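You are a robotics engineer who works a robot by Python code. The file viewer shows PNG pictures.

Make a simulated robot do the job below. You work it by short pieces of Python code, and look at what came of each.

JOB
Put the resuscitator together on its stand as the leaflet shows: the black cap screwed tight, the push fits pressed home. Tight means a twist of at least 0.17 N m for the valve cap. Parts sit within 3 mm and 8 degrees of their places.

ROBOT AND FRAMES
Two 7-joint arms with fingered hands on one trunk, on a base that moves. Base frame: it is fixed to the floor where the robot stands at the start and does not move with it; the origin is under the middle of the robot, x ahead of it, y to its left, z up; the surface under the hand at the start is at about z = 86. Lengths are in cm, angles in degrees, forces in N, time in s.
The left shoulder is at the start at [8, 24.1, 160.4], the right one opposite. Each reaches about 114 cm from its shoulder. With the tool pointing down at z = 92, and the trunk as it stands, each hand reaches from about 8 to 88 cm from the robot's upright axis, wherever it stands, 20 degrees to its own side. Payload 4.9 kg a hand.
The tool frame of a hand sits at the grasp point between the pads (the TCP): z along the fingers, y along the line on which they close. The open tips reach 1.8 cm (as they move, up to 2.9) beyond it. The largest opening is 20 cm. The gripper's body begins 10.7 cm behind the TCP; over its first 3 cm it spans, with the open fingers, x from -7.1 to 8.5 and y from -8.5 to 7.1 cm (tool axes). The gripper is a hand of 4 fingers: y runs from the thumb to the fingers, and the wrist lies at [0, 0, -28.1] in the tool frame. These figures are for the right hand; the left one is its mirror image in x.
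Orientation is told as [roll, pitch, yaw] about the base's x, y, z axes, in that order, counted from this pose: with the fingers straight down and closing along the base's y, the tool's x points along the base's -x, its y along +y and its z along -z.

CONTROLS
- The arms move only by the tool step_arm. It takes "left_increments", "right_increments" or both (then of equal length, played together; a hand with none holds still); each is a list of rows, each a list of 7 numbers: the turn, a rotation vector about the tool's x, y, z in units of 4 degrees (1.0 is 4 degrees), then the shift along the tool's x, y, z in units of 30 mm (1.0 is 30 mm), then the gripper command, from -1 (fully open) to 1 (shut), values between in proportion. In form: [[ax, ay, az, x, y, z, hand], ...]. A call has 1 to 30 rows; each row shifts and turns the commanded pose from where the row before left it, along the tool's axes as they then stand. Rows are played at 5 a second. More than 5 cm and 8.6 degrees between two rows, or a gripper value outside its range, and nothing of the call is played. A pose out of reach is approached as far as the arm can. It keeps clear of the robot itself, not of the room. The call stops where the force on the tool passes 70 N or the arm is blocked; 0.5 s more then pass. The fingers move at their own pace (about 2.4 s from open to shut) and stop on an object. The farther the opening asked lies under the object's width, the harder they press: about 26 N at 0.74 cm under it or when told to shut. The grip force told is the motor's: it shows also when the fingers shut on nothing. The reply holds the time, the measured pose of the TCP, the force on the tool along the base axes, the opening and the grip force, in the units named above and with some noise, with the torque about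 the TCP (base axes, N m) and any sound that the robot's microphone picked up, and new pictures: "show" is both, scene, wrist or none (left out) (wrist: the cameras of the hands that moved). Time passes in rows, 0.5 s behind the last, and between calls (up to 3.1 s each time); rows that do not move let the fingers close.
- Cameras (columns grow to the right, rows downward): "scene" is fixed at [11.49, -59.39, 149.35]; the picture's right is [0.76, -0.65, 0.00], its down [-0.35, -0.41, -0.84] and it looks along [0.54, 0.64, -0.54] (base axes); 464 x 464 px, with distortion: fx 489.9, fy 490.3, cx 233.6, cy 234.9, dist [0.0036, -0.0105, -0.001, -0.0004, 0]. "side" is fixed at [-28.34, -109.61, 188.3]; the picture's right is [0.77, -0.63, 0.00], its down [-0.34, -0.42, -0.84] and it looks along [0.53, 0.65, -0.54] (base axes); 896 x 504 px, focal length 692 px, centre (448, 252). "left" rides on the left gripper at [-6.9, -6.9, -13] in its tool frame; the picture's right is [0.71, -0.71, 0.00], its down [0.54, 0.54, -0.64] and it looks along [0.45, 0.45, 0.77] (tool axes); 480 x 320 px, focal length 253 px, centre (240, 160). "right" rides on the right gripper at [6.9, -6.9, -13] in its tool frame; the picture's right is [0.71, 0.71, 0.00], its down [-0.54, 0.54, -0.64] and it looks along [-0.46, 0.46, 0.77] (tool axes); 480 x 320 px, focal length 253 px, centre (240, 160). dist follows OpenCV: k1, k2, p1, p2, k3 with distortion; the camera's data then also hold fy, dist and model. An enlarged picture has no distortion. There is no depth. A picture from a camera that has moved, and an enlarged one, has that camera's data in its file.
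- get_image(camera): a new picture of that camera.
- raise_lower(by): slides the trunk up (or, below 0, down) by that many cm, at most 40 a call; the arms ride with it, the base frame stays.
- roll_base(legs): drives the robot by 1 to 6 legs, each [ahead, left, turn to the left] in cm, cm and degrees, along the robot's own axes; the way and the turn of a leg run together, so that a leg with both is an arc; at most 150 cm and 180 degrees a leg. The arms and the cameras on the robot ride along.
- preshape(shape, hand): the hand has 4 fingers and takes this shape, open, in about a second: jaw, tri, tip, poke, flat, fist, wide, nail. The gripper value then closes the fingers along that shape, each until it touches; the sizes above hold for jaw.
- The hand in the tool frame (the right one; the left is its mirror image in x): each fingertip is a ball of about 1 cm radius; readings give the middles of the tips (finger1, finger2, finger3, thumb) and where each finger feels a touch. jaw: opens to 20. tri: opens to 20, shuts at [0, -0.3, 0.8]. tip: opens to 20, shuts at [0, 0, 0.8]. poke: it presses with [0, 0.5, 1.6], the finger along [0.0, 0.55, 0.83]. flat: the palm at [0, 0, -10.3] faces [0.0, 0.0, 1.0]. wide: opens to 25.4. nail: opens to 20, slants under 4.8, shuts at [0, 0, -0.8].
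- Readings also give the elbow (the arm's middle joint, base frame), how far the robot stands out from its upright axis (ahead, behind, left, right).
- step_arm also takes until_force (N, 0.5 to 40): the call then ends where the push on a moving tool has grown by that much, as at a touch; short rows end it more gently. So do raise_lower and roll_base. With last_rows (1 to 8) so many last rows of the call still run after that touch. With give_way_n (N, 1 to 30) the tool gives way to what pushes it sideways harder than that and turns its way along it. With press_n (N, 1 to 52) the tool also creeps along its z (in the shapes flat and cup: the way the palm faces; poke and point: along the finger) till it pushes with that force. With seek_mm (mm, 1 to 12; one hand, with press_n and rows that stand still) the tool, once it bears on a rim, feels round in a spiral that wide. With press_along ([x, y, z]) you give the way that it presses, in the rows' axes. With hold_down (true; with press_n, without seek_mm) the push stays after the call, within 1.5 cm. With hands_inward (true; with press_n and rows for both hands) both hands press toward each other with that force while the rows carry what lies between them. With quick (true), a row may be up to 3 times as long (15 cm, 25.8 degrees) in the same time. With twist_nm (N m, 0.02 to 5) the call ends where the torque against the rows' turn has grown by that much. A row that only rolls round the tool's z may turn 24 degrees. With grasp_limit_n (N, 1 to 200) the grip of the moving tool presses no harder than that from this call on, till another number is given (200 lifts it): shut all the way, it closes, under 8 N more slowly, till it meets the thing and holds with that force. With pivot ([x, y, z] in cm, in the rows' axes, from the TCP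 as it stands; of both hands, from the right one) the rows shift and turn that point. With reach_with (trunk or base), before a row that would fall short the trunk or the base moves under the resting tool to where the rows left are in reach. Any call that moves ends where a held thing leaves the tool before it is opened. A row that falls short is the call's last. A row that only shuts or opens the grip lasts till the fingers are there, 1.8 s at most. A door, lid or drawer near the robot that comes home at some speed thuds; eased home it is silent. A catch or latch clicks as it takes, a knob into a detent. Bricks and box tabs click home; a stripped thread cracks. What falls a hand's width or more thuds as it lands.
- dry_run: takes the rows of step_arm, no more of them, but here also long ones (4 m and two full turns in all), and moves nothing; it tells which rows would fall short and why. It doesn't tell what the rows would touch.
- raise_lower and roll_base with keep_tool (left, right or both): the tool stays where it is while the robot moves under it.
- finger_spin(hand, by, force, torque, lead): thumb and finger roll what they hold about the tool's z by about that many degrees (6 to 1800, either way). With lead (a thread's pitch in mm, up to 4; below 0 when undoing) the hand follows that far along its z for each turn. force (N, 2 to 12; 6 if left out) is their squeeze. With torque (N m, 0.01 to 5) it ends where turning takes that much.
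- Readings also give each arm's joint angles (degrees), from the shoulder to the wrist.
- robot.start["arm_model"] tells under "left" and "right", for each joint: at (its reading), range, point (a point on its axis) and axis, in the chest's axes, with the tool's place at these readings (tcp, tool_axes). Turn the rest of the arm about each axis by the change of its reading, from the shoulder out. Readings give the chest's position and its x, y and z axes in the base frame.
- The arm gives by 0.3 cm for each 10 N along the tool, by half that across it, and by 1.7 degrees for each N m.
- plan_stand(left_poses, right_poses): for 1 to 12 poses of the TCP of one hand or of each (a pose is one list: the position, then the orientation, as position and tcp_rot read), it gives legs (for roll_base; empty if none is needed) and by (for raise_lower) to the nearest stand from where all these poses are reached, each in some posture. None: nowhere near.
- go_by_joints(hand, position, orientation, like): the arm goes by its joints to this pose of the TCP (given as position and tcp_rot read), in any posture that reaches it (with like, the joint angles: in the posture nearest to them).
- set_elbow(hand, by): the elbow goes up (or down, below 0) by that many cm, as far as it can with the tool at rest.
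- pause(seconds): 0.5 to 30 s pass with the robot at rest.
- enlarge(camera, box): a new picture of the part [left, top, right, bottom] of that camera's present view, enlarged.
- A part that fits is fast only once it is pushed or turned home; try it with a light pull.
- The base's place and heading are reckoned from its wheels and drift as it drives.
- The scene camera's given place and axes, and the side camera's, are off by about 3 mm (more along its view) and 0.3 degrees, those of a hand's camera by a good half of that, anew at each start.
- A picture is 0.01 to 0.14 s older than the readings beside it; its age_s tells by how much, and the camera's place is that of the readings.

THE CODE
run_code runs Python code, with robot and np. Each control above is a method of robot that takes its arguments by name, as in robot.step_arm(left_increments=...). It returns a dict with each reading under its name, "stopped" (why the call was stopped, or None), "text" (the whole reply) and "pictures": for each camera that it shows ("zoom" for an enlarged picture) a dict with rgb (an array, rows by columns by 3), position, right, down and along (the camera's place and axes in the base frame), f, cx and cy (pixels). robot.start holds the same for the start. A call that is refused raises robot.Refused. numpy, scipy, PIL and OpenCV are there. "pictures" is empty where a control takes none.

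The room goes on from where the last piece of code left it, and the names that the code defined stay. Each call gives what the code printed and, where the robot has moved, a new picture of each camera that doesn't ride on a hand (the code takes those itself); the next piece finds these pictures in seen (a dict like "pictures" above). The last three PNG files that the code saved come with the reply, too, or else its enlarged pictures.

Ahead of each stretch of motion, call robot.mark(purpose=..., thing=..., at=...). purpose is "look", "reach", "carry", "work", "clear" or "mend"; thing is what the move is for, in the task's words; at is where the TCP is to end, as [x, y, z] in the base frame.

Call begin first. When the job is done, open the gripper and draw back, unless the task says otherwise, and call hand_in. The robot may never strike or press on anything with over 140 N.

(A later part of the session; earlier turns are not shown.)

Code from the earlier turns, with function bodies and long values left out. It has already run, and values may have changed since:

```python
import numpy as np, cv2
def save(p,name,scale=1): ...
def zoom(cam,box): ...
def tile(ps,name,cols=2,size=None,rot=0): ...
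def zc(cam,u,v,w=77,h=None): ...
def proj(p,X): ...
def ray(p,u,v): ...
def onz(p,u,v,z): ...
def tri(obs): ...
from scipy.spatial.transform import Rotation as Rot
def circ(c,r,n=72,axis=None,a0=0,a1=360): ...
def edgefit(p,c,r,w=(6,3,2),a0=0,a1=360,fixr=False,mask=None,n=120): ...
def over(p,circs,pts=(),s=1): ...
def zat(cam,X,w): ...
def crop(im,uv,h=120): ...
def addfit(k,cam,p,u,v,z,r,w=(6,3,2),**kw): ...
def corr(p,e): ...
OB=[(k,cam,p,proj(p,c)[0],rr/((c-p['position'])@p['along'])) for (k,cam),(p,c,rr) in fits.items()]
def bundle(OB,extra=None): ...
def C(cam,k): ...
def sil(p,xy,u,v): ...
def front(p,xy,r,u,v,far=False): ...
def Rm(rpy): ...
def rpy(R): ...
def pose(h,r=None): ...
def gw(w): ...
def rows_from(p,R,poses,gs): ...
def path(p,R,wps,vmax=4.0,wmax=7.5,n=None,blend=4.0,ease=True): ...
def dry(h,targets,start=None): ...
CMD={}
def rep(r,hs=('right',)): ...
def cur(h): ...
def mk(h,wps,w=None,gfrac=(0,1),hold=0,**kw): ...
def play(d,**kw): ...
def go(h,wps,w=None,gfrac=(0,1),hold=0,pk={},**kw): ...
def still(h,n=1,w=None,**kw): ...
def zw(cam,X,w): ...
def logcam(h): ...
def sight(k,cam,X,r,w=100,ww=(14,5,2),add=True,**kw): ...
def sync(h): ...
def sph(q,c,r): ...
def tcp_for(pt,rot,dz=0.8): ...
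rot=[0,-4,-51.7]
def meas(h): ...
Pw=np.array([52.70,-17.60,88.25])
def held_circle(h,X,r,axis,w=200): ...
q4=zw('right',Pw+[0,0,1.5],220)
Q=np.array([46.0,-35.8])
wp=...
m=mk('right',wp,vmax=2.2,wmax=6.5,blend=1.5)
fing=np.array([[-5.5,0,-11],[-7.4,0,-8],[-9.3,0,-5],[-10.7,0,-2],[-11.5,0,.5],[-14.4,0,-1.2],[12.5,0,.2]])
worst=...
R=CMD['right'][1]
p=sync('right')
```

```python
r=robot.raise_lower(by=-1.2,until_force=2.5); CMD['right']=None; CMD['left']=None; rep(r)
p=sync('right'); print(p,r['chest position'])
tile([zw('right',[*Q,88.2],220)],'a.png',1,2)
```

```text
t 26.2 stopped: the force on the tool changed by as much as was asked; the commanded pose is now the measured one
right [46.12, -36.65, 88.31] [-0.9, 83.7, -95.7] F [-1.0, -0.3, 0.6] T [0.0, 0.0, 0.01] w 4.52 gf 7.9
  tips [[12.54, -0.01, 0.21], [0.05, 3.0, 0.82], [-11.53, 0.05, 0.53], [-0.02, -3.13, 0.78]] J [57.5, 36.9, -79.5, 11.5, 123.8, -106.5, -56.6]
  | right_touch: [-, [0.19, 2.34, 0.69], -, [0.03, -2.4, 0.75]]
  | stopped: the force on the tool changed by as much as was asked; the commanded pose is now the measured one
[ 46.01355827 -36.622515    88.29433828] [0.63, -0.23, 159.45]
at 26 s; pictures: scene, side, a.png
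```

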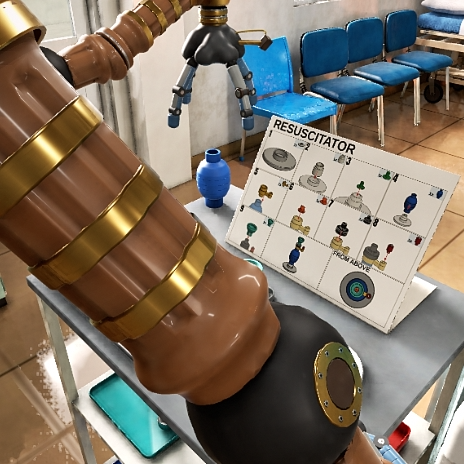

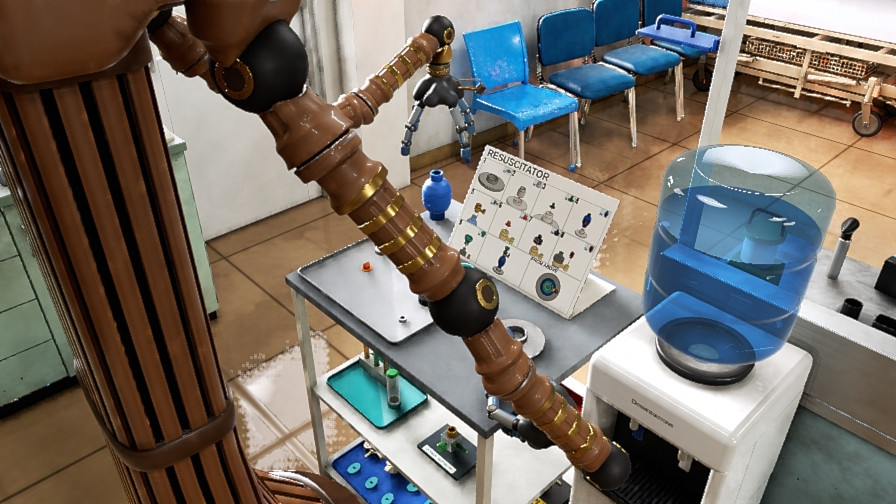

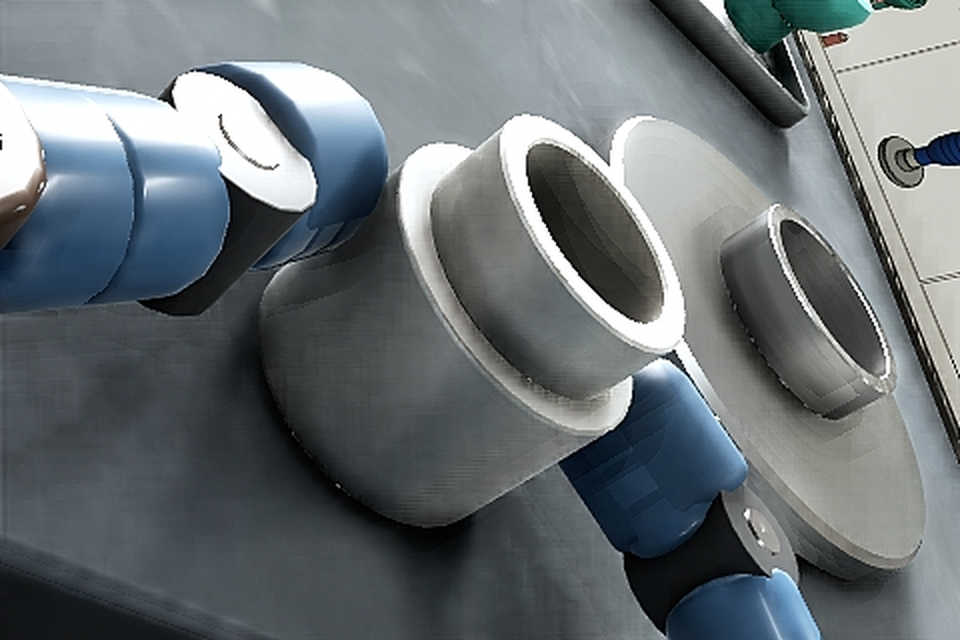

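```python
im,cW,rW=sight('w2','right',[46.05,-35.85,90.5],1.44,w=140,ww=(16,5,2))
tile([im],'b.png')
r=still('right',2,w=7.0)
p=sync('right')
Qw=cW[:2]
def pin(z,rot): return (tcp_for([*Qw,z],rot),rot)
m=mk('right',[pin(89.3,[0,65,-95]),pin(90.0,[0,25,-95]),pin(89.6,[0,0,-95])],wmax=8,blend=1)
print(robot.dry_run(right_increments=m[0])['text'])
r=play({'right':m}); print(r['right_elbow'])
p=sync('right'); logcam('right')
im,cW,rW=sight('w2','right',[*Qw,90.5],1.44,w=160,ww=(16,5,2))
tile([im],'a.png')
```

```text
w2 right [ 46.18 -35.61  90.5 ] 1.482 0.41
t 28.2 stopped: None
right [46.11, -36.64, 88.3] [-0.8, 83.5, -95.7] F [0.2, 0.7, 0.0] T [-0.01, -0.01, 0.01] w 6.99 gf 0.1
  tips [[14.54, -0.01, -1.29], [0.06, 4.42, 0.79], [-14.41, -0.01, -1.08], [0.01, -4.44, 0.76]] J [57.5, 36.8, -79.5, 11.5, 123.8, -106.5, -56.6]
  | left_mean force: [0.07, 0.03, 0.02]
  | right_mean force: [-0.11, -0.12, -0.04]
  | right joints allow a turn about the tool's z of: [230.0, -110.0]
every row is in reach
right fingertips at the last pose, as now bent (base frame): [[47.4, -20.8, 91.9], [50.5, -35.7, 89.8], [44.8, -49.7, 91.8], [41.7, -34.9, 89.8]]
t 31.4 stopped: None
right [46.2, -35.37, 90.72] [0.0, 0.2, -95.4] F [-0.9, -0.3, -0.1] T [0.0, 0.03, 0.0] w 7.0 gf 0.1
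  tips [[14.54, -0.01, -1.29], [-0.03, 4.49, 0.8], [-14.41, -0.01, -1.08], [0.01, -4.44, 0.76]] J [86.7, 53.5, -124.0, 109.3, 43.1, -76.6, 45.2]
  | right joints allow a turn about the tool's z of: [150.0, -250.0]
[13.19, -58.38, 131.64]
w2 right [ 45.94 -35.84  90.5 ] 1.447 0.23
at 31 s; pictures: scene, side, b.png, a.png
```

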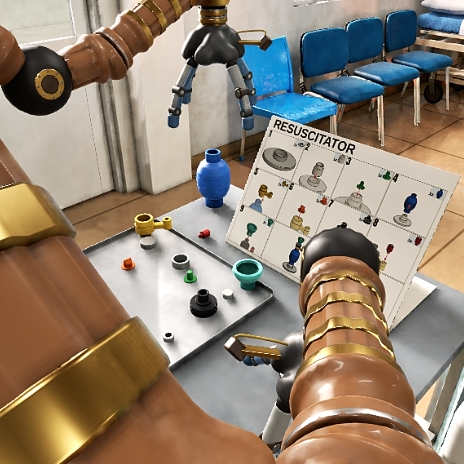

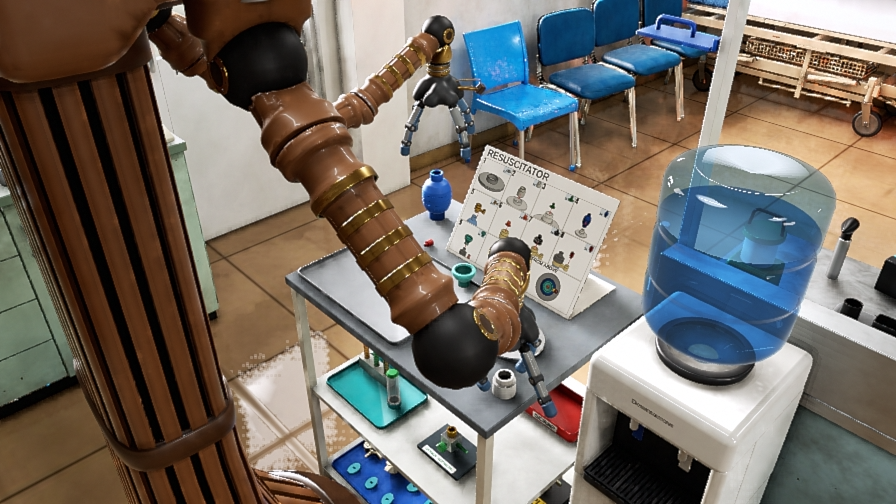

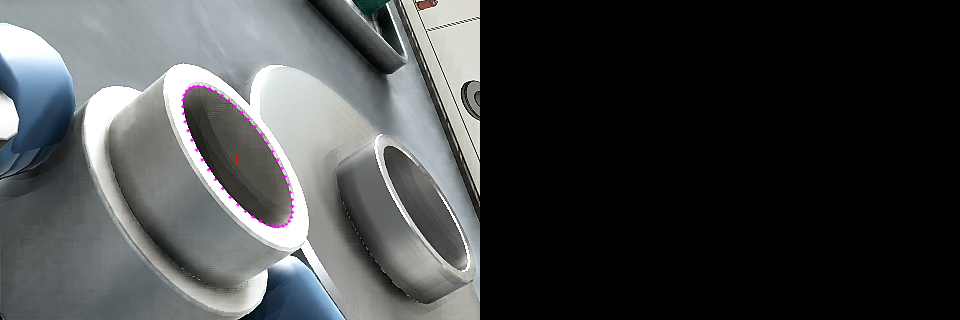

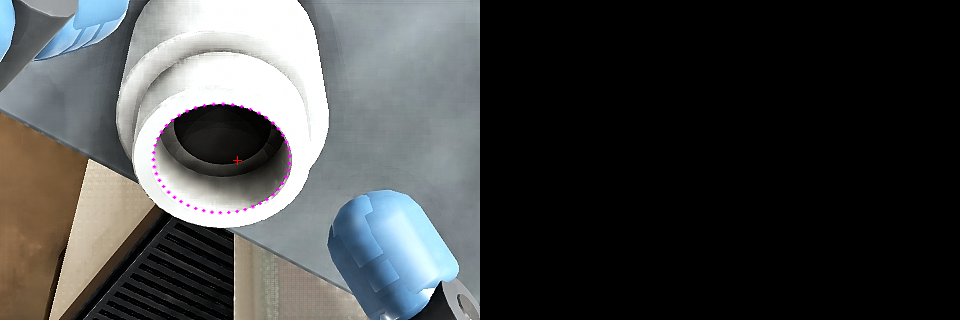

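```python
OB=[o for o in OB if o[0]!='w2']
rot=[0,0,-95]
r=go('right',[([45.95,-35.84,89.3],rot)],w=6.0,pk=dict(vmax=1.0))
print(sync('right'))
r=still('right',2,w=0,grasp_limit_n=8)
p=sync('right'); R=pose('right')[1]; logcam('right')
im,cW,rW=sight('w2','right',[45.95,-35.84,90.55],1.44,w=200,ww=(10,4,2),add=False)
print('in tool',R.T@(cW-p))
q=zw('right',[45.95,-35.84,89.3],200)
tile([over(q,[(cW,1.89),(cW-[0,0,1.3],2.39),(cW-[0,0,4.45],2.39)],s=2)],'a.png',1)
```

```text
t 32.7 stopped: None
right [45.99, -35.95, 89.33] [0.0, -0.4, -95.3] F [-0.2, 0.5, 0.4] T [0.01, 0.01, -0.02] w 6.11 gf 0.0
  tips [[14.26, -0.04, -0.97], [0.0, 3.91, 0.73], [-14.12, -0.06, -0.87], [0.03, -3.9, 0.83]] J [86.8, 53.1, -124.8, 107.7, 42.2, -75.5, 44.7]
  | right joints allow a turn about the tool's z of: [150.0, -250.0]
[ 45.98482005 -35.91665365  89.32906861]
t 34.4 stopped: None
right [46.0, -35.96, 89.32] [0.1, -0.4, -95.3] F [0.1, 1.1, -0.5] T [0.02, -0.02, 0.03] w 4.45 gf 7.8
  tips [[12.57, 0.04, 0.14], [0.01, 3.1, 0.71], [-13.01, 0.02, -0.03], [-0.06, -3.03, 0.83]] J [86.8, 53.1, -124.8, 107.7, 42.2, -75.5, 44.7]
  | left_mean force: [0.08, 0.16, -0.06]
  | right_mean force: [0.03, 0.18, 0.42]
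  | right_touch: [-, [-0.09, 2.39, 0.72], -, [0.06, -2.4, 0.79]]
  | right joints allow a turn about the tool's z of: [150.0, -250.0]
w2 right [ 46.03 -35.87  90.55] 1.466 0.29
in tool [ 0.04990818  0.02766406 -1.22027566]
at 34 s; pictures: scene, side, a.png
```

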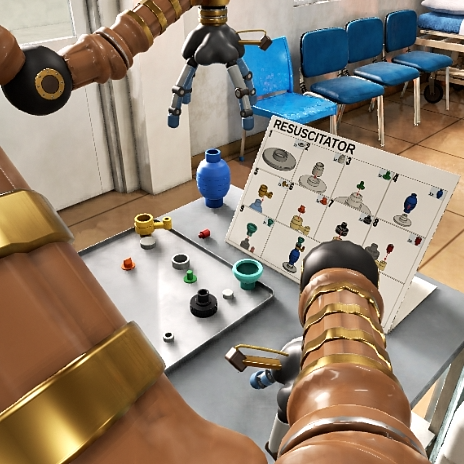

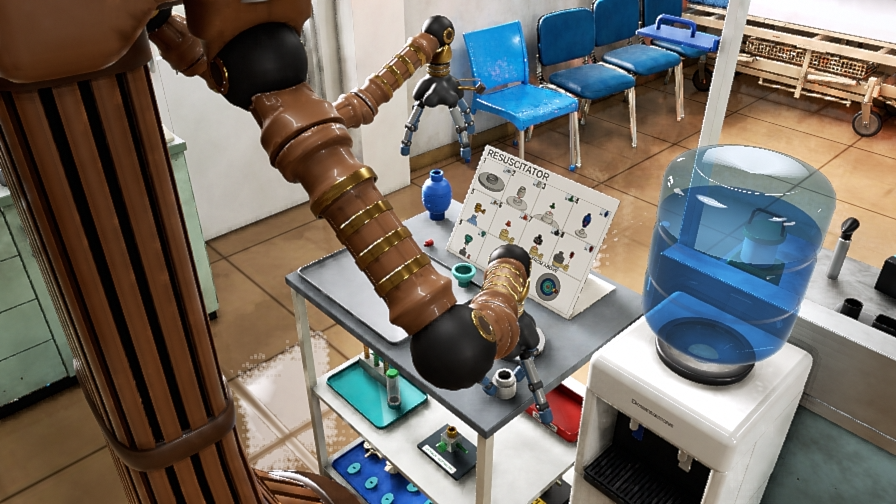

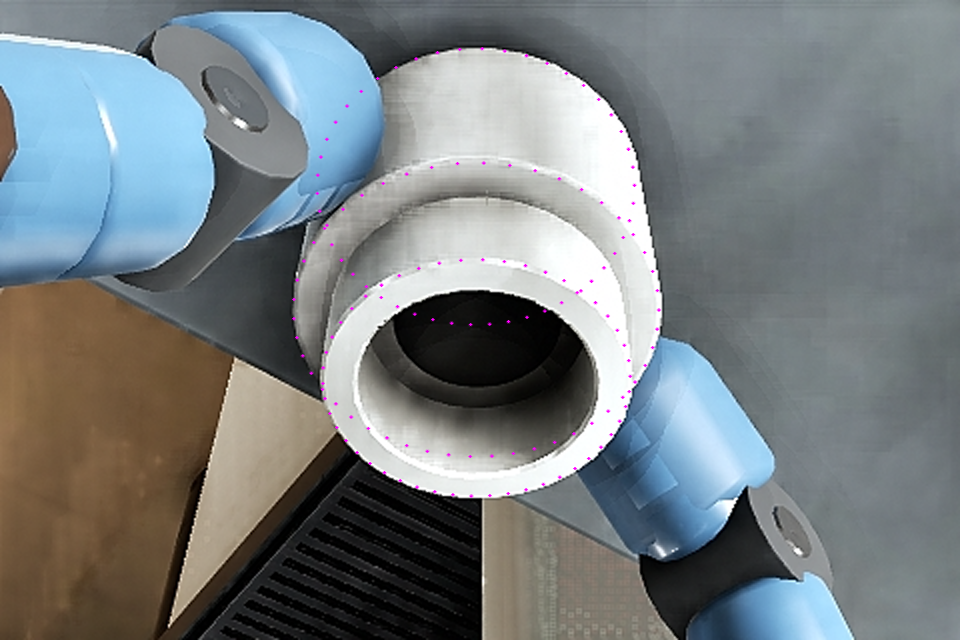

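```python
rotW=rpy(CMD['right'][1]); offW=cW-p
ST=np.array([58.41,-26.03,88.7])
tgt=np.array([ST[0]-offW[0],ST[1]-offW[1],92.6])
robot.mark(purpose='carry',thing='white inlet housing',at=[float(tgt[0]),float(tgt[1]),90.4])
r=go('right',[([p[0],p[1],93.6],rotW),([tgt[0],tgt[1],93.6],rotW),(tgt,rotW)],pk=dict(vmax=2.2,blend=1.5),hold=1)
p=sync('right'); print(p,r['right_elbow']); logcam('right')
im,cW,rW=sight('w2','right',p+offW,1.44,w=200,ww=(10,4,2),add=False); print(cW-p)
q=zw('right',ST+[0,0,1],170); q2=zw('scene',ST+[0,0,1],70); q3=zw('side',ST+[0,0,1],130)
cs=[(ST,2.86),(cW-[0,0,4.45],2.39)]
tile([over(q,cs,s=2),over(q2,cs),over(q3,cs)[:,196:700]],'a.png',2)
```

```text
t 37.3 stopped: None
right [58.35, -26.01, 92.55] [0.0, -0.4, -95.3] F [-0.6, 0.1, -0.6] T [0.01, 0.01, -0.02] w 4.46 gf 7.9
  tips [[12.48, -0.02, 0.34], [0.01, 3.1, 0.71], [-12.77, 0.0, 0.09], [-0.06, -3.03, 0.83]] J [63.1, 48.4, -106.5, 97.1, 45.8, -82.8, 48.7]
  | right_touch: [-, [-0.01, 2.38, 0.67], -, [0.12, -2.43, 0.77]]
  | right joints allow a turn about the tool's z of: [160.0, -250.0]
[ 58.37982005 -26.05165365  92.47406861] [26.34, -51.53, 129.28]
w2 right [ 58.39 -26.06  93.69] 1.453 0.26
[ 0.00691587 -0.0056266   1.21994393]
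at 37 s; pictures: scene, side, a.png
```

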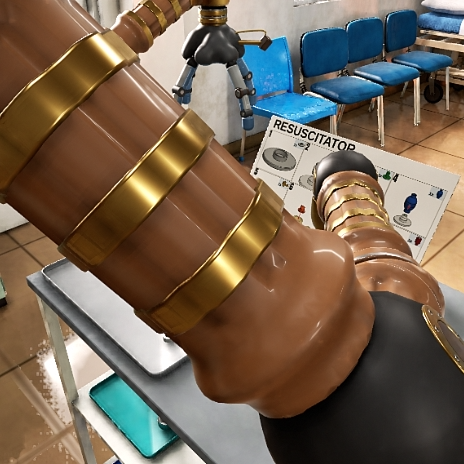

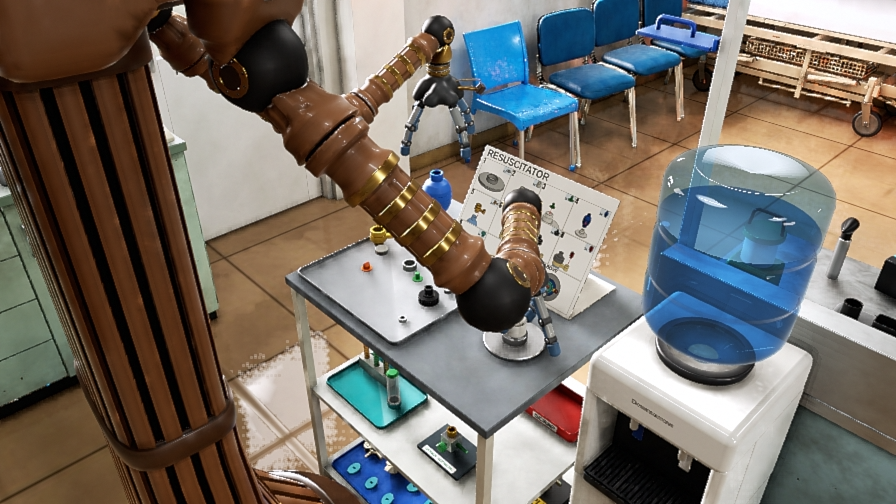

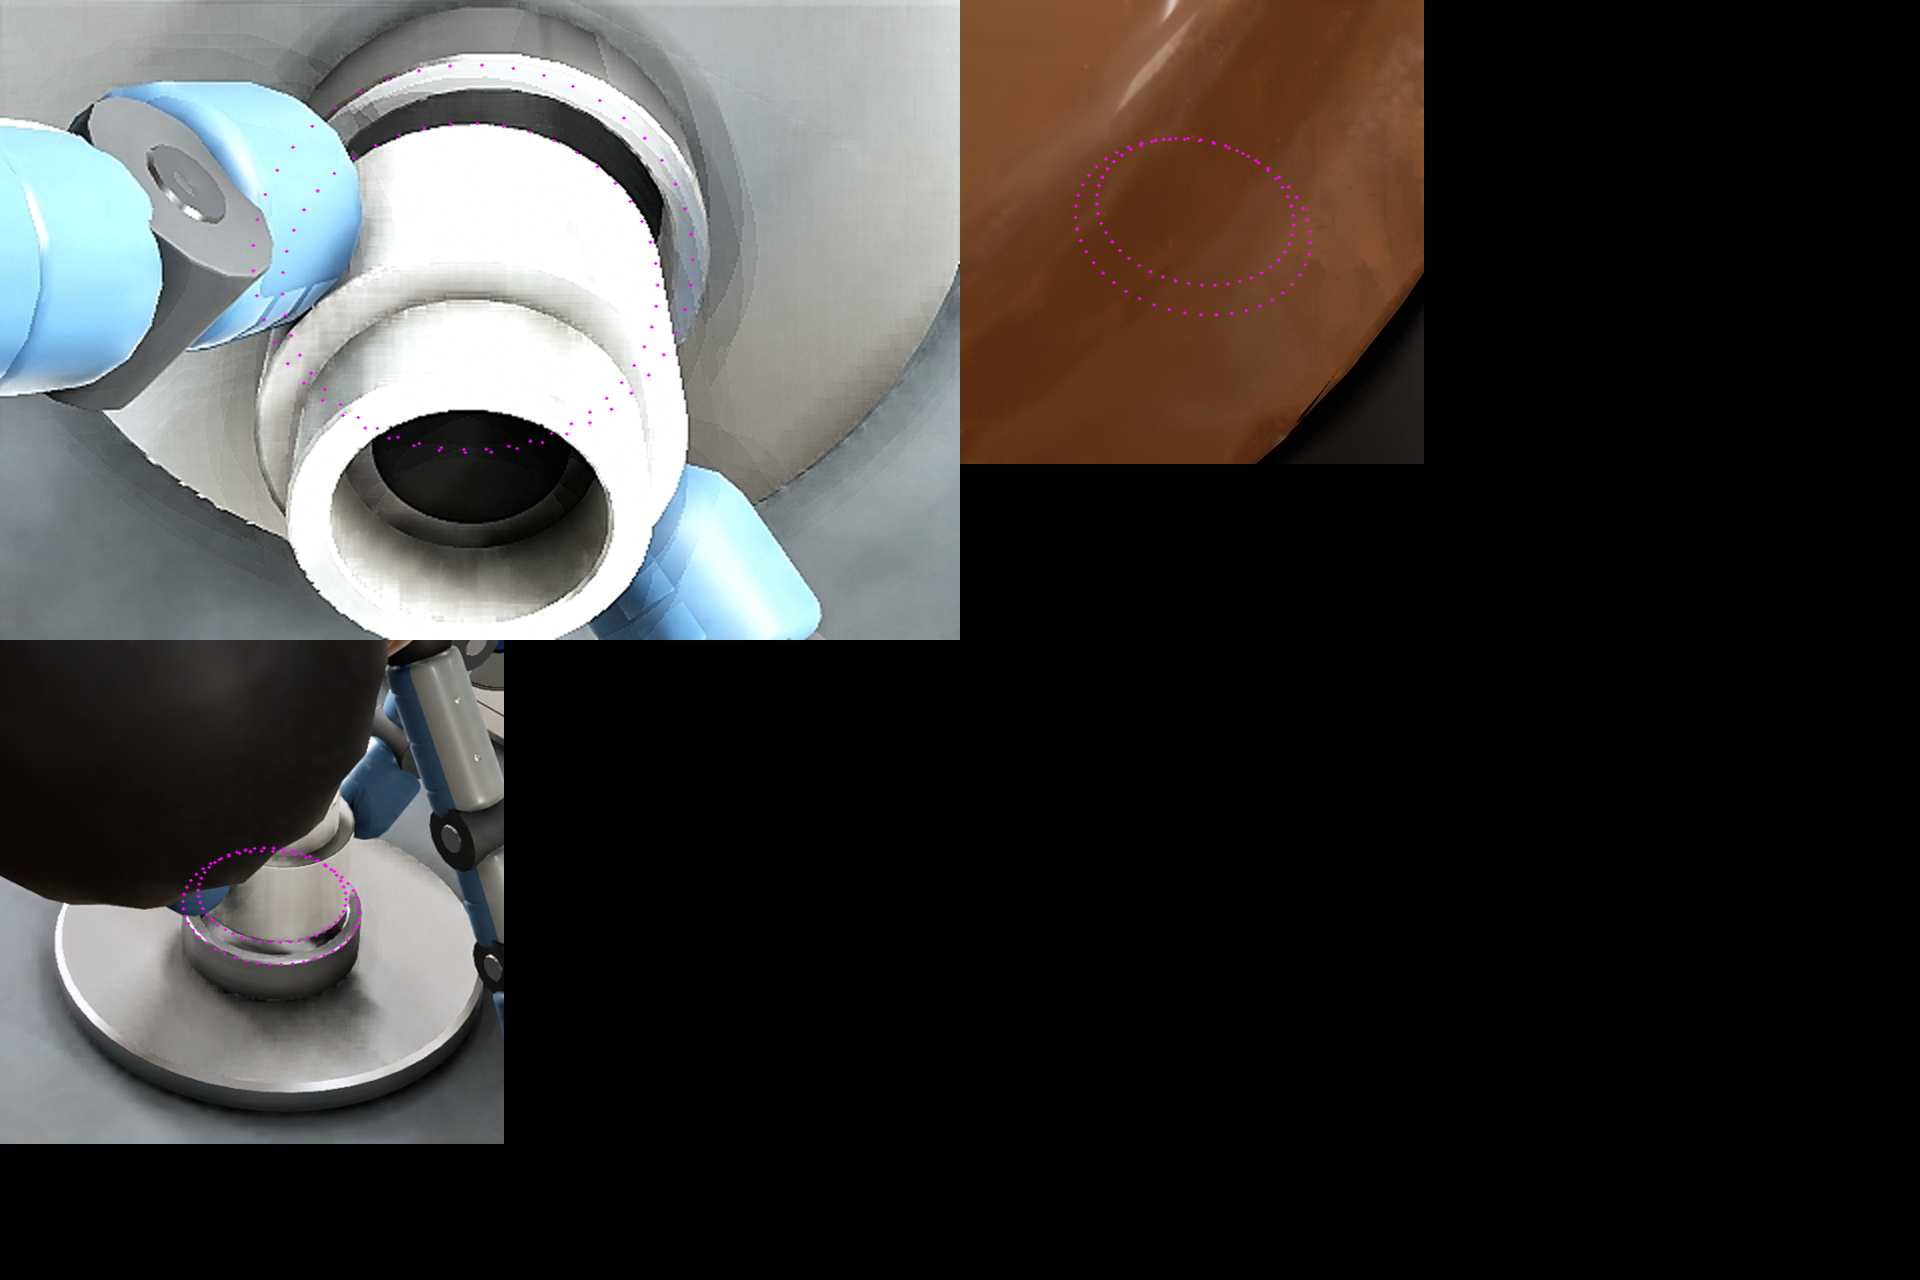

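```python
def relfit(items):
    """items: (picture, nominal A, fitted A, nominal B, fitted B); solves the shift d of B against A"""
    Aa=[];b=[]
    for q,A0,A1,B0,B1 in items:
        J=np.stack([(proj(q,np.array(B0)+e*0.01)[0]-proj(q,B0)[0])/0.01 for e in np.eye(3)],1)
        sA=np.linalg.norm(np.array(A0)-q['position']); sB=np.linalg.norm(np.array(B0)-q['position'])
        d=(proj(q,B1)[0]-proj(q,B0)[0])-(proj(q,A1)[0]-proj(q,A0)[0])*sA/sB
        s=q['f']/sB; Aa.append(J/s); b.append(d/s)
    Aa=np.vstack(Aa); b=np.concatenate(b); d=np.linalg.lstsq(Aa,b,rcond=None)[0]
    return d,Aa@d-b
B0=cW-[0,0,4.45]
a1,_,e1=edgefit(q,B0,2.37,w=(4,2),a0=75,a1=160,fixr=True); b1,_,e2=edgefit(q,ST+[0.0,0.2,0],2.45,w=(5,2),a0=65,a1=160,fixr=True)
a2,_,e3=edgefit(q3,B0,2.37,w=(3,2),a0=190,a1=300,fixr=True); b2,_,e4=edgefit(q3,ST,2.86,w=(3,2),a0=170,a1=330,fixr=True)
print(a1-B0,b1-ST,a2-B0,b2-ST,e1,e2,e3,e4)
d,res=relfit([(q,B0,a1,ST,b1),(q3,B0,a2,ST,b2)]); print('ring minus housing bottom',ST+d-B0,res)
tile([over(q,[(a1,2.37),(b1,2.45)],s=1.5)[:400],over(q3,[(a2,2.37),(b2,2.86)],s=3)[500:1100,1100:1800]],'a.png',2)
```

```text
[0.03436189 0.03267411 0.        ] [0.04746505 0.20304227 0.        ] [ 0.09765982 -0.03883911  0.        ] [ 0.05301367 -0.03997071  0.        ] 0.24091816771435298 0.29611552462420077 0.555881582483108 0.3750090425743694
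ring minus housing bottom [ 0.08972171  0.13722899 -0.67664027] [ 0.00163663  0.003338   -0.00319641  0.00201727]
at 37 s; pictures: a.png
```

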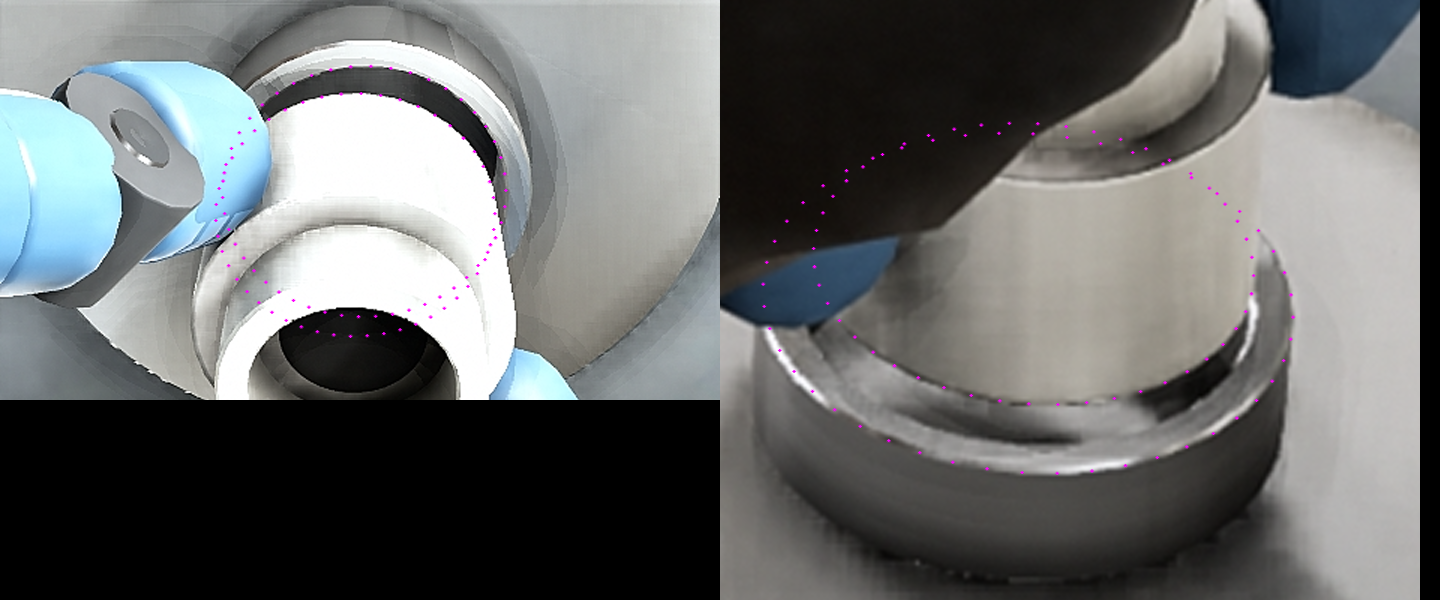

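```python
p=CMD['right'][0]; R=CMD['right'][1]
r=go('right',[(p+[0.09,0.13,-0.25],R),(p+[0.09,0.13,-2.8],R)],pk=dict(vmax=0.3,ease=False,blend=0.01),until_force=4)
p2=sync('right'); print(p2-p)
im,cW,rW=sight('w2','right',p2+offW,1.44,w=200,ww=(10,4,2),add=False); print(cW-p2)
tile([zw('right',ST+[0,0,1],170),zw('side',ST+[0,0,1],130)['rgb'][:,196:700]],'a.png',2)
```

```text
t 39.7 stopped: stopped in row 9 (right hand): the force on the tool changed by as much as was asked; the commanded pose now lies on the row's line, as far along as the tool got
right [58.4, -25.76, 90.5] [0.1, -0.4, -95.3] F [1.8, -0.1, 0.3] T [0.01, -0.06, 0.01] w 4.38 gf 8.2
  tips [[12.28, 0.09, 0.39], [0.09, 3.2, 0.8], [-12.77, 0.0, 0.09], [-0.06, -3.03, 0.83]] J [62.7, 47.1, -107.0, 94.6, 44.6, -80.9, 47.9]
  | right_touch: [-, [-0.01, 2.45, 0.91], -, [0.07, -2.35, 0.74]]
  | right joints allow a turn about the tool's z of: [160.0, -240.0]
  | stopped in row 9 (right hand): the force on the tool changed by as much as was asked; the commanded pose now lies on the row's line, as far along as the tool got
[ 0.07125135  0.22399822 -2.08401253]
w2 right [ 58.51 -25.8   91.61] 1.444 0.26
[0.06214977 0.02569049 1.21994393]
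at 40 s; pictures: scene, side, a.png
```

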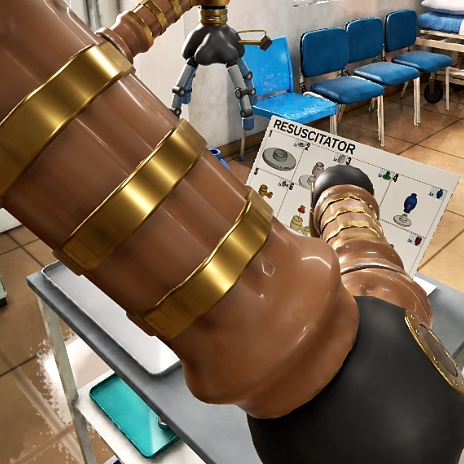

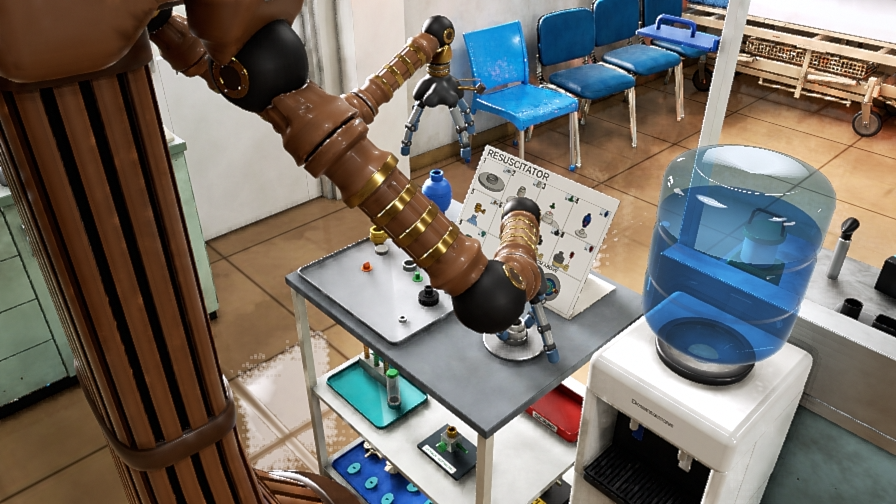

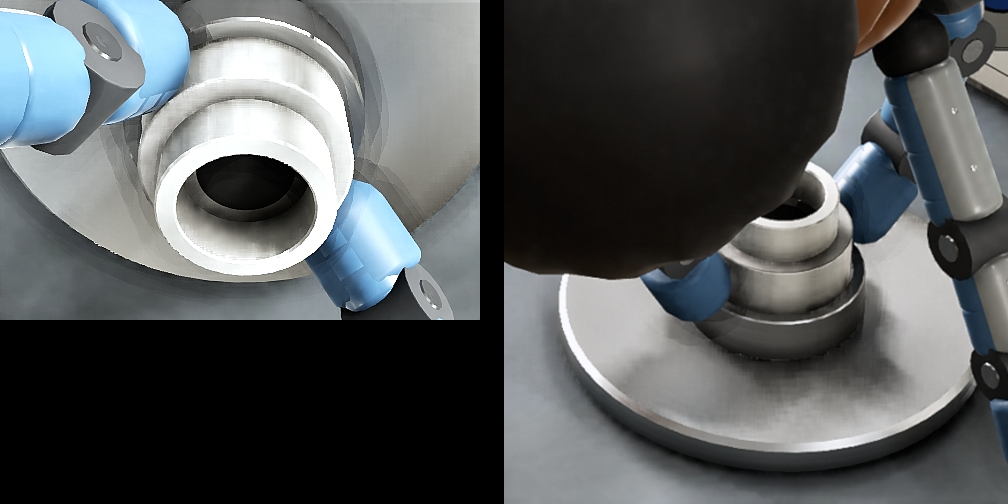

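```python
robot.mark(purpose='work',thing='white inlet housing',at=[58.45,-25.85,90.3])
def sidetop(X,r,w=100,**kw):
    q=zw('side',X,w); c,rr,e=edgefit(q,X,r,**kw); return q,c,rr,e
r=still('right',7,press_n=16,grasp_limit_n=20)
p3=sync('right'); print(p3-p2)
im,cW,rW=sight('w2','right',p3+offW,1.44,w=200,ww=(10,4,2),add=False); print(cW-p3)
tile([zw('right',ST+[0,0,1],170),zw('side',ST+[0,0,1],130)['rgb'][:,196:700]],'a.png',2)
```

```text
t 41.5 stopped: None
right [58.5, -25.9, 90.23] [0.7, -0.4, -95.3] F [-0.3, -1.1, 15.1] T [-0.01, -0.21, 0.03] w 4.5 gf 20.2
  tips [[12.28, 0.09, 0.39], [0.01, 3.11, 0.69], [-11.71, 0.03, 0.49], [-0.03, -2.97, 0.66]] J [62.8, 46.9, -107.2, 94.5, 44.1, -80.4, 47.8]
  | left_mean force: [-0.01, -0.11, -0.1]
  | right_mean force: [1.42, -0.7, 13.15]
  | right_touch: [-, [-0.1, 2.58, 1.04], -, [0.0, -2.34, 0.86]]
  | right joints allow a turn about the tool's z of: [160.0, -240.0]
[ 0.06228831 -0.08098737 -0.10866204]
w2 right [ 58.68 -25.99  91.5 ] 1.479 0.25
[ 0.16614497 -0.08266536  1.21994393]
at 41 s; pictures: scene, side, a.png
```

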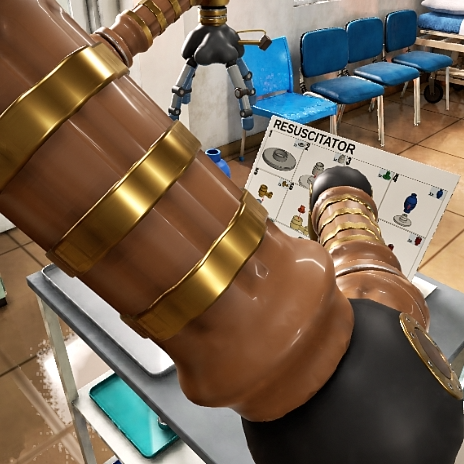

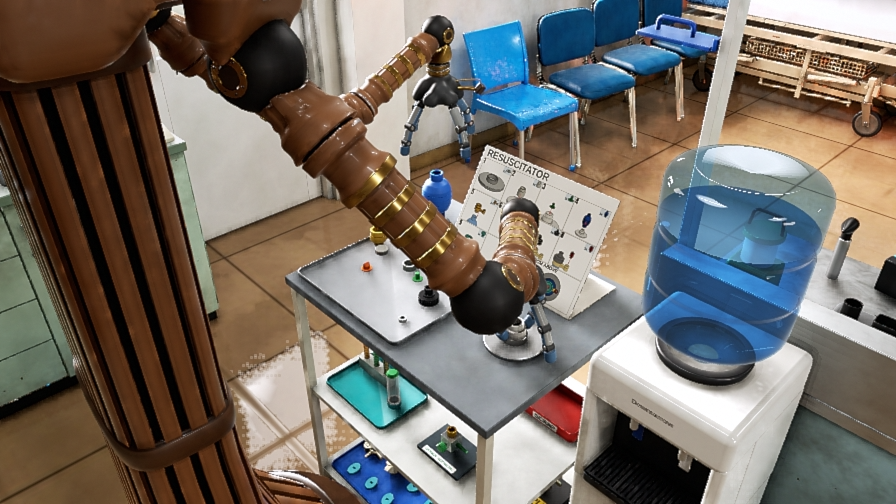

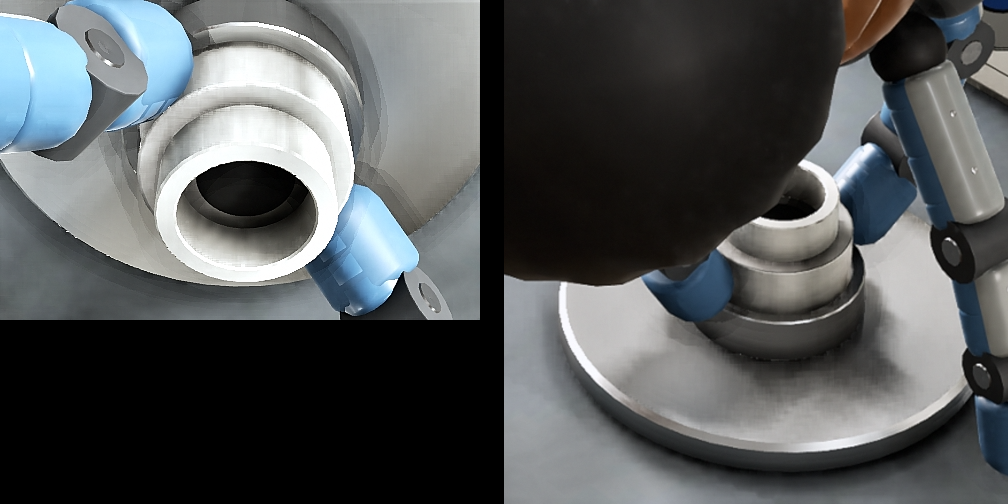

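```python
before=zw('side',ST+[0,0,1],100)
p=CMD['right'][0]; R=Rm([0,0,-95])
robot.mark(purpose='clear',thing='white inlet housing',at=[58.45,-25.9,93.6])
r=go('right',[(p+[0,0,0.3],R)],w=6.2,pk=dict(n=2,ease=False))
after=zw('side',ST+[0,0,1],100)
tile([before['rgb'][:,230:700],after['rgb'][:,230:700]],'a.png',2,1.5)
```

```text
t 42.3 stopped: None
right [58.51, -25.91, 90.2] [-0.4, 0.3, -95.0] F [1.4, -1.2, 8.9] T [0.01, -0.19, 0.03] w 4.95 gf 0.1
  tips [[12.37, -0.03, 0.42], [0.04, 3.2, 0.63], [-11.53, 0.01, 0.58], [0.03, -3.28, 0.79]] J [62.6, 46.9, -106.6, 93.8, 45.5, -80.5, 46.7]
  | right_touch: [-, [-0.01, 2.64, 1.3], -, [0.12, -2.48, 0.97]]
  | right joints allow a turn about the tool's z of: [160.0, -240.0]
at 42 s; pictures: scene, side, a.png
```

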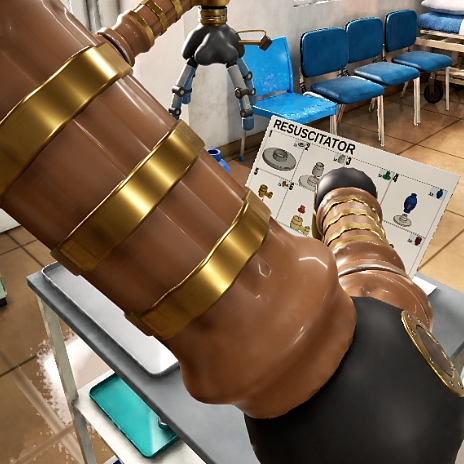

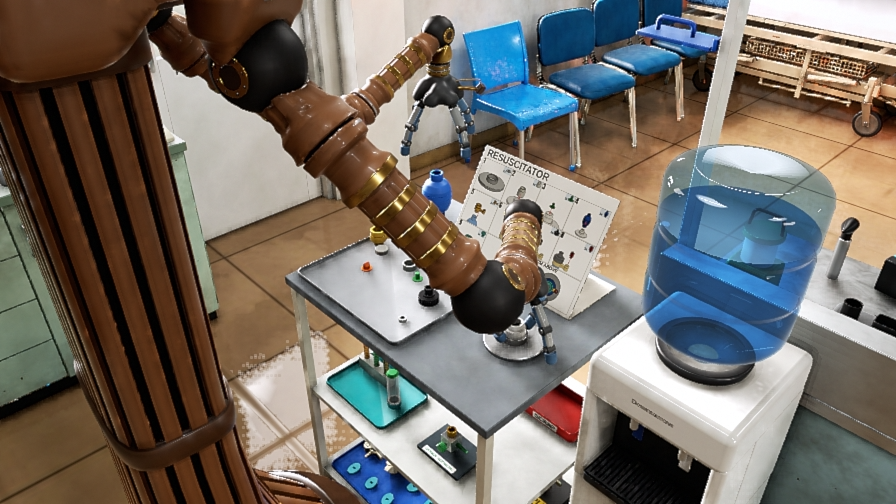

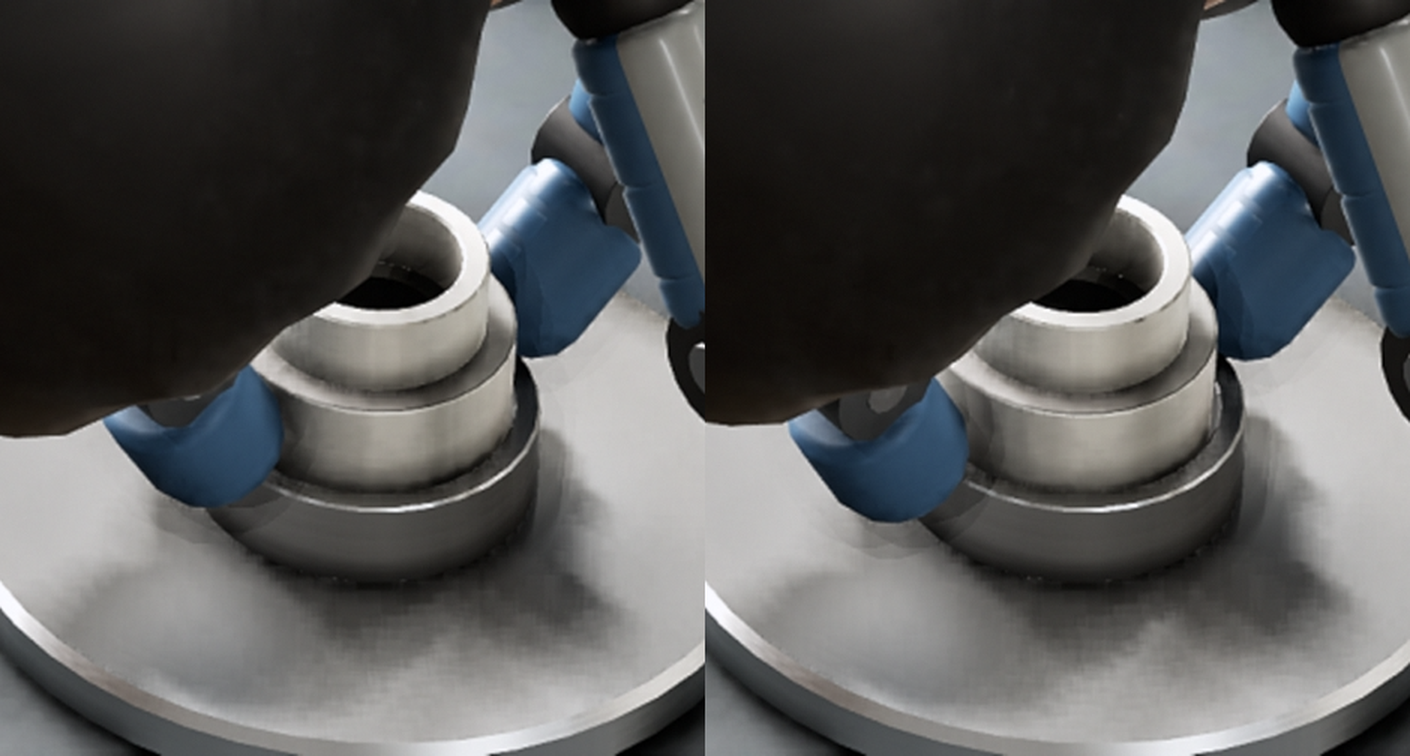

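```python
CMD['right']=None; p=sync('right'); R=Rm([0,0,-95])
robot.mark(purpose='work',thing='white inlet housing',at=[58.45,-25.9,91.8])
r=go('right',[([p[0],p[1],92.1],R)],w=5.2,gfrac=(0.5,1),pk=dict(vmax=1.0))
p=sync('right')
im,cW,rW=sight('w2','right',[58.47,-25.9,91.55],1.44,w=200,ww=(10,4,2),add=False); print(cW-p)
b0=zw('side',ST+[0,0,1],100)
r=go('right',[([cW[0],cW[1],91.85],R)],w=0,gfrac=(0,0.01),hold=3,pk=dict(n=1,ease=False),grasp_limit_n=20)
r=still('right',8,press_n=24)
p=sync('right'); print(p)
b1=zw('side',ST+[0,0,1],100)
tile([b0['rgb'][:,230:700],b1['rgb'][:,230:700]],'a.png',2,1.5)
```

```text
t 44.0 stopped: None
right [58.47, -25.9, 91.96] [-0.5, 0.0, -95.0] F [0.6, 0.4, -0.9] T [-0.03, 0.03, -0.02] w 5.48 gf 4.4
  tips [[13.98, -0.03, -0.79], [0.04, 3.2, 0.63], [-14.43, 0.02, -1.27], [-0.02, -3.4, 0.6]] J [63.0, 47.6, -106.1, 96.1, 45.8, -82.6, 47.4]
  | right joints allow a turn about the tool's z of: [160.0, -240.0]
w2 right [ 58.6  -26.07  91.55] 1.479 0.25
[ 0.16269635 -0.11086832 -0.46035816]
t 45.3 stopped: None
right [58.64, -26.14, 91.84] [-0.5, 0.0, -95.0] F [-1.2, 0.8, 1.0] T [0.02, 0.01, 0.03] w 4.31 gf 5.9
  tips [[14.08, -0.06, -0.9], [0.06, 2.82, 0.61], [-13.91, 0.05, -0.78], [-0.01, -2.64, 0.68]] J [62.8, 47.6, -105.9, 95.6, 46.0, -82.4, 47.1]
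  | left_mean force: [-0.06, -0.09, 0.18]
  | right_mean force: [-1.41, 0.22, 0.5]
  | right_touch: [-, [0.0, 2.33, 1.3], -, [-0.05, -2.0, 1.05]]
  | right joints allow a turn about the tool's z of: [160.0, -240.0]
t 47.4 stopped: None
right [58.65, -25.94, 91.74] [-0.2, 0.0, -94.9] F [-4.9, -0.7, 23.3] T [-0.03, 0.02, 0.06] w 4.36 gf 19.9
  tips [[11.9, -0.05, 0.5], [-0.03, 2.7, 0.48], [-11.8, -0.05, 0.51], [0.02, -2.6, 0.67]] J [62.6, 47.4, -105.7, 95.0, 45.8, -82.1, 46.7]
  | left_mean force: [-0.14, 0.17, 0.04]
  | right_mean force: [-3.53, -1.07, 20.79]
  | right_touch: [-, [-0.16, 2.21, 1.28], -, [-0.02, -2.3, 1.15]]
  | right joints allow a turn about the tool's z of: [160.0, -240.0]
[ 58.69238952 -26.03310323  91.74808397]
at 47 s; pictures: scene, side, a.png
```

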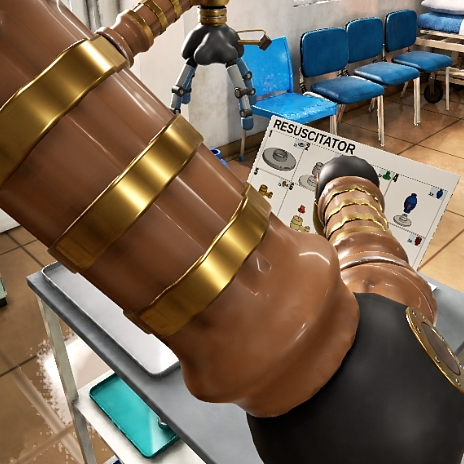

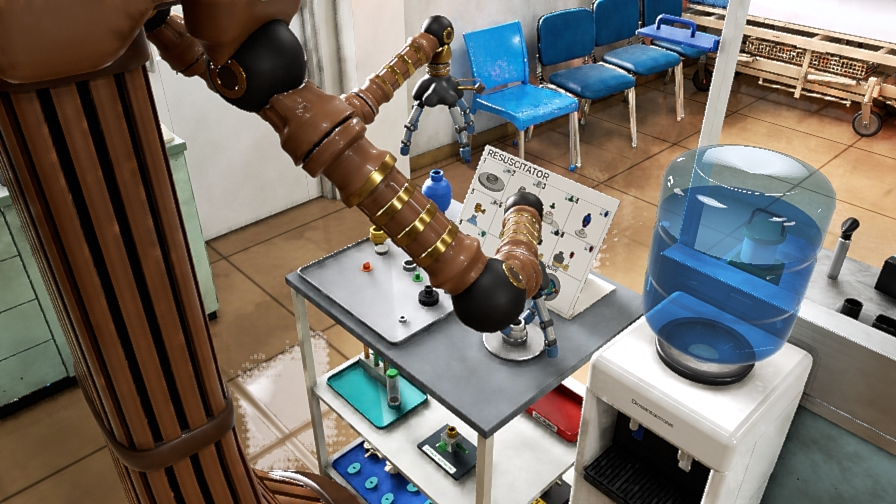

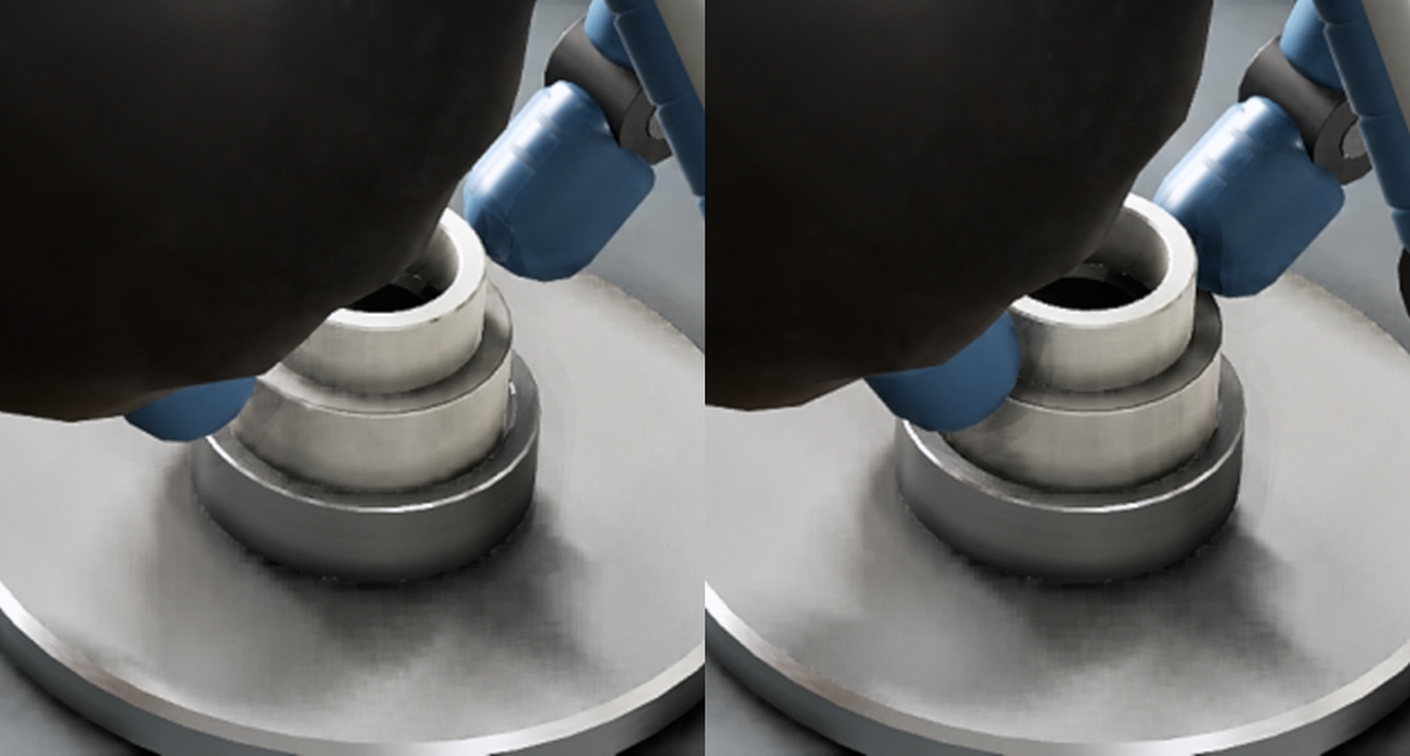

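```python
WH=np.array([58.55,-25.98,91.65])
CMD['right']=None; p=sync('right'); R=Rm([0,0,-95])
robot.mark(purpose='clear',thing='white inlet housing',at=[float(p[0]),float(p[1]),94.0])
r=go('right',[(p+[0,0,0.6],R)],w=5.8,gfrac=(0,0.3),pk=dict(n=4,ease=False))
GR=np.array([56.0,6.95,88.4])
robot.mark(purpose='reach',thing='green valve disc',at=[56.0,6.95,88.9])
r=go('right',[([p[0],p[1],97],[0,0,-90]),([GR[0],GR[1],97],[0,0,15]),([GR[0],GR[1],91.8],[0,0,20])],w=3.2,gfrac=(0.2,0.7),pk=dict(wmax=8,blend=3))
p=sync('right'); print(p,r['right_elbow']); logcam('right')
im,cG,rG=sight('green','right',[GR[0],GR[1],86.7],1.38,w=120,ww=(18,5,2),add=False,a0=150,a1=350)
im2,c2,r2=sight('wh','scene',WH,1.45,w=60,ww=(10,4,2),add=False)
tile([over(zw('right',[GR[0],GR[1],87.5],160),[(cG,rG),(cG+[0,0,1.7],0.58)],s=2),im2],'a.png',2)
```

```text
t 48.8 stopped: None
right [58.58, -25.99, 91.43] [0.0, -0.1, -94.9] F [0.1, 0.2, 0.4] T [0.01, 0.01, 0.01] w 5.76 gf 0.1
  tips [[14.58, -0.04, -1.3], [0.03, 3.87, 0.76], [-14.43, -0.02, -1.12], [0.01, -3.97, 0.83]] J [62.9, 47.1, -106.0, 95.4, 45.0, -82.2, 47.0]
  | right joints allow a turn about the tool's z of: [160.0, -240.0]
t 53.1 stopped: None
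right [55.88, 7.11, 90.83] [-0.2, 0.1, 19.8] F [1.3, 0.0, 0.1] T [-0.03, 0.01, 0.0] w 3.22 gf 0.0
  tips [[14.58, -0.04, -1.3], [0.02, 2.6, 0.89], [-14.67, -0.02, -1.33], [0.02, -2.6, 0.77]] J [14.8, 58.1, -108.9, 83.7, 58.0, -70.8, -29.9]
  | right joints allow a turn about the tool's z of: [230.0, -150.0]
[55.8693451   6.96757173 90.7821161 ] [44.89, -30.0, 134.92]
green right [55.93  6.62 86.7 ] 1.366 0.22
wh scene [ 58.57 -25.95  91.65] 1.446 0.18
at 53 s; pictures: scene, side, a.png
```

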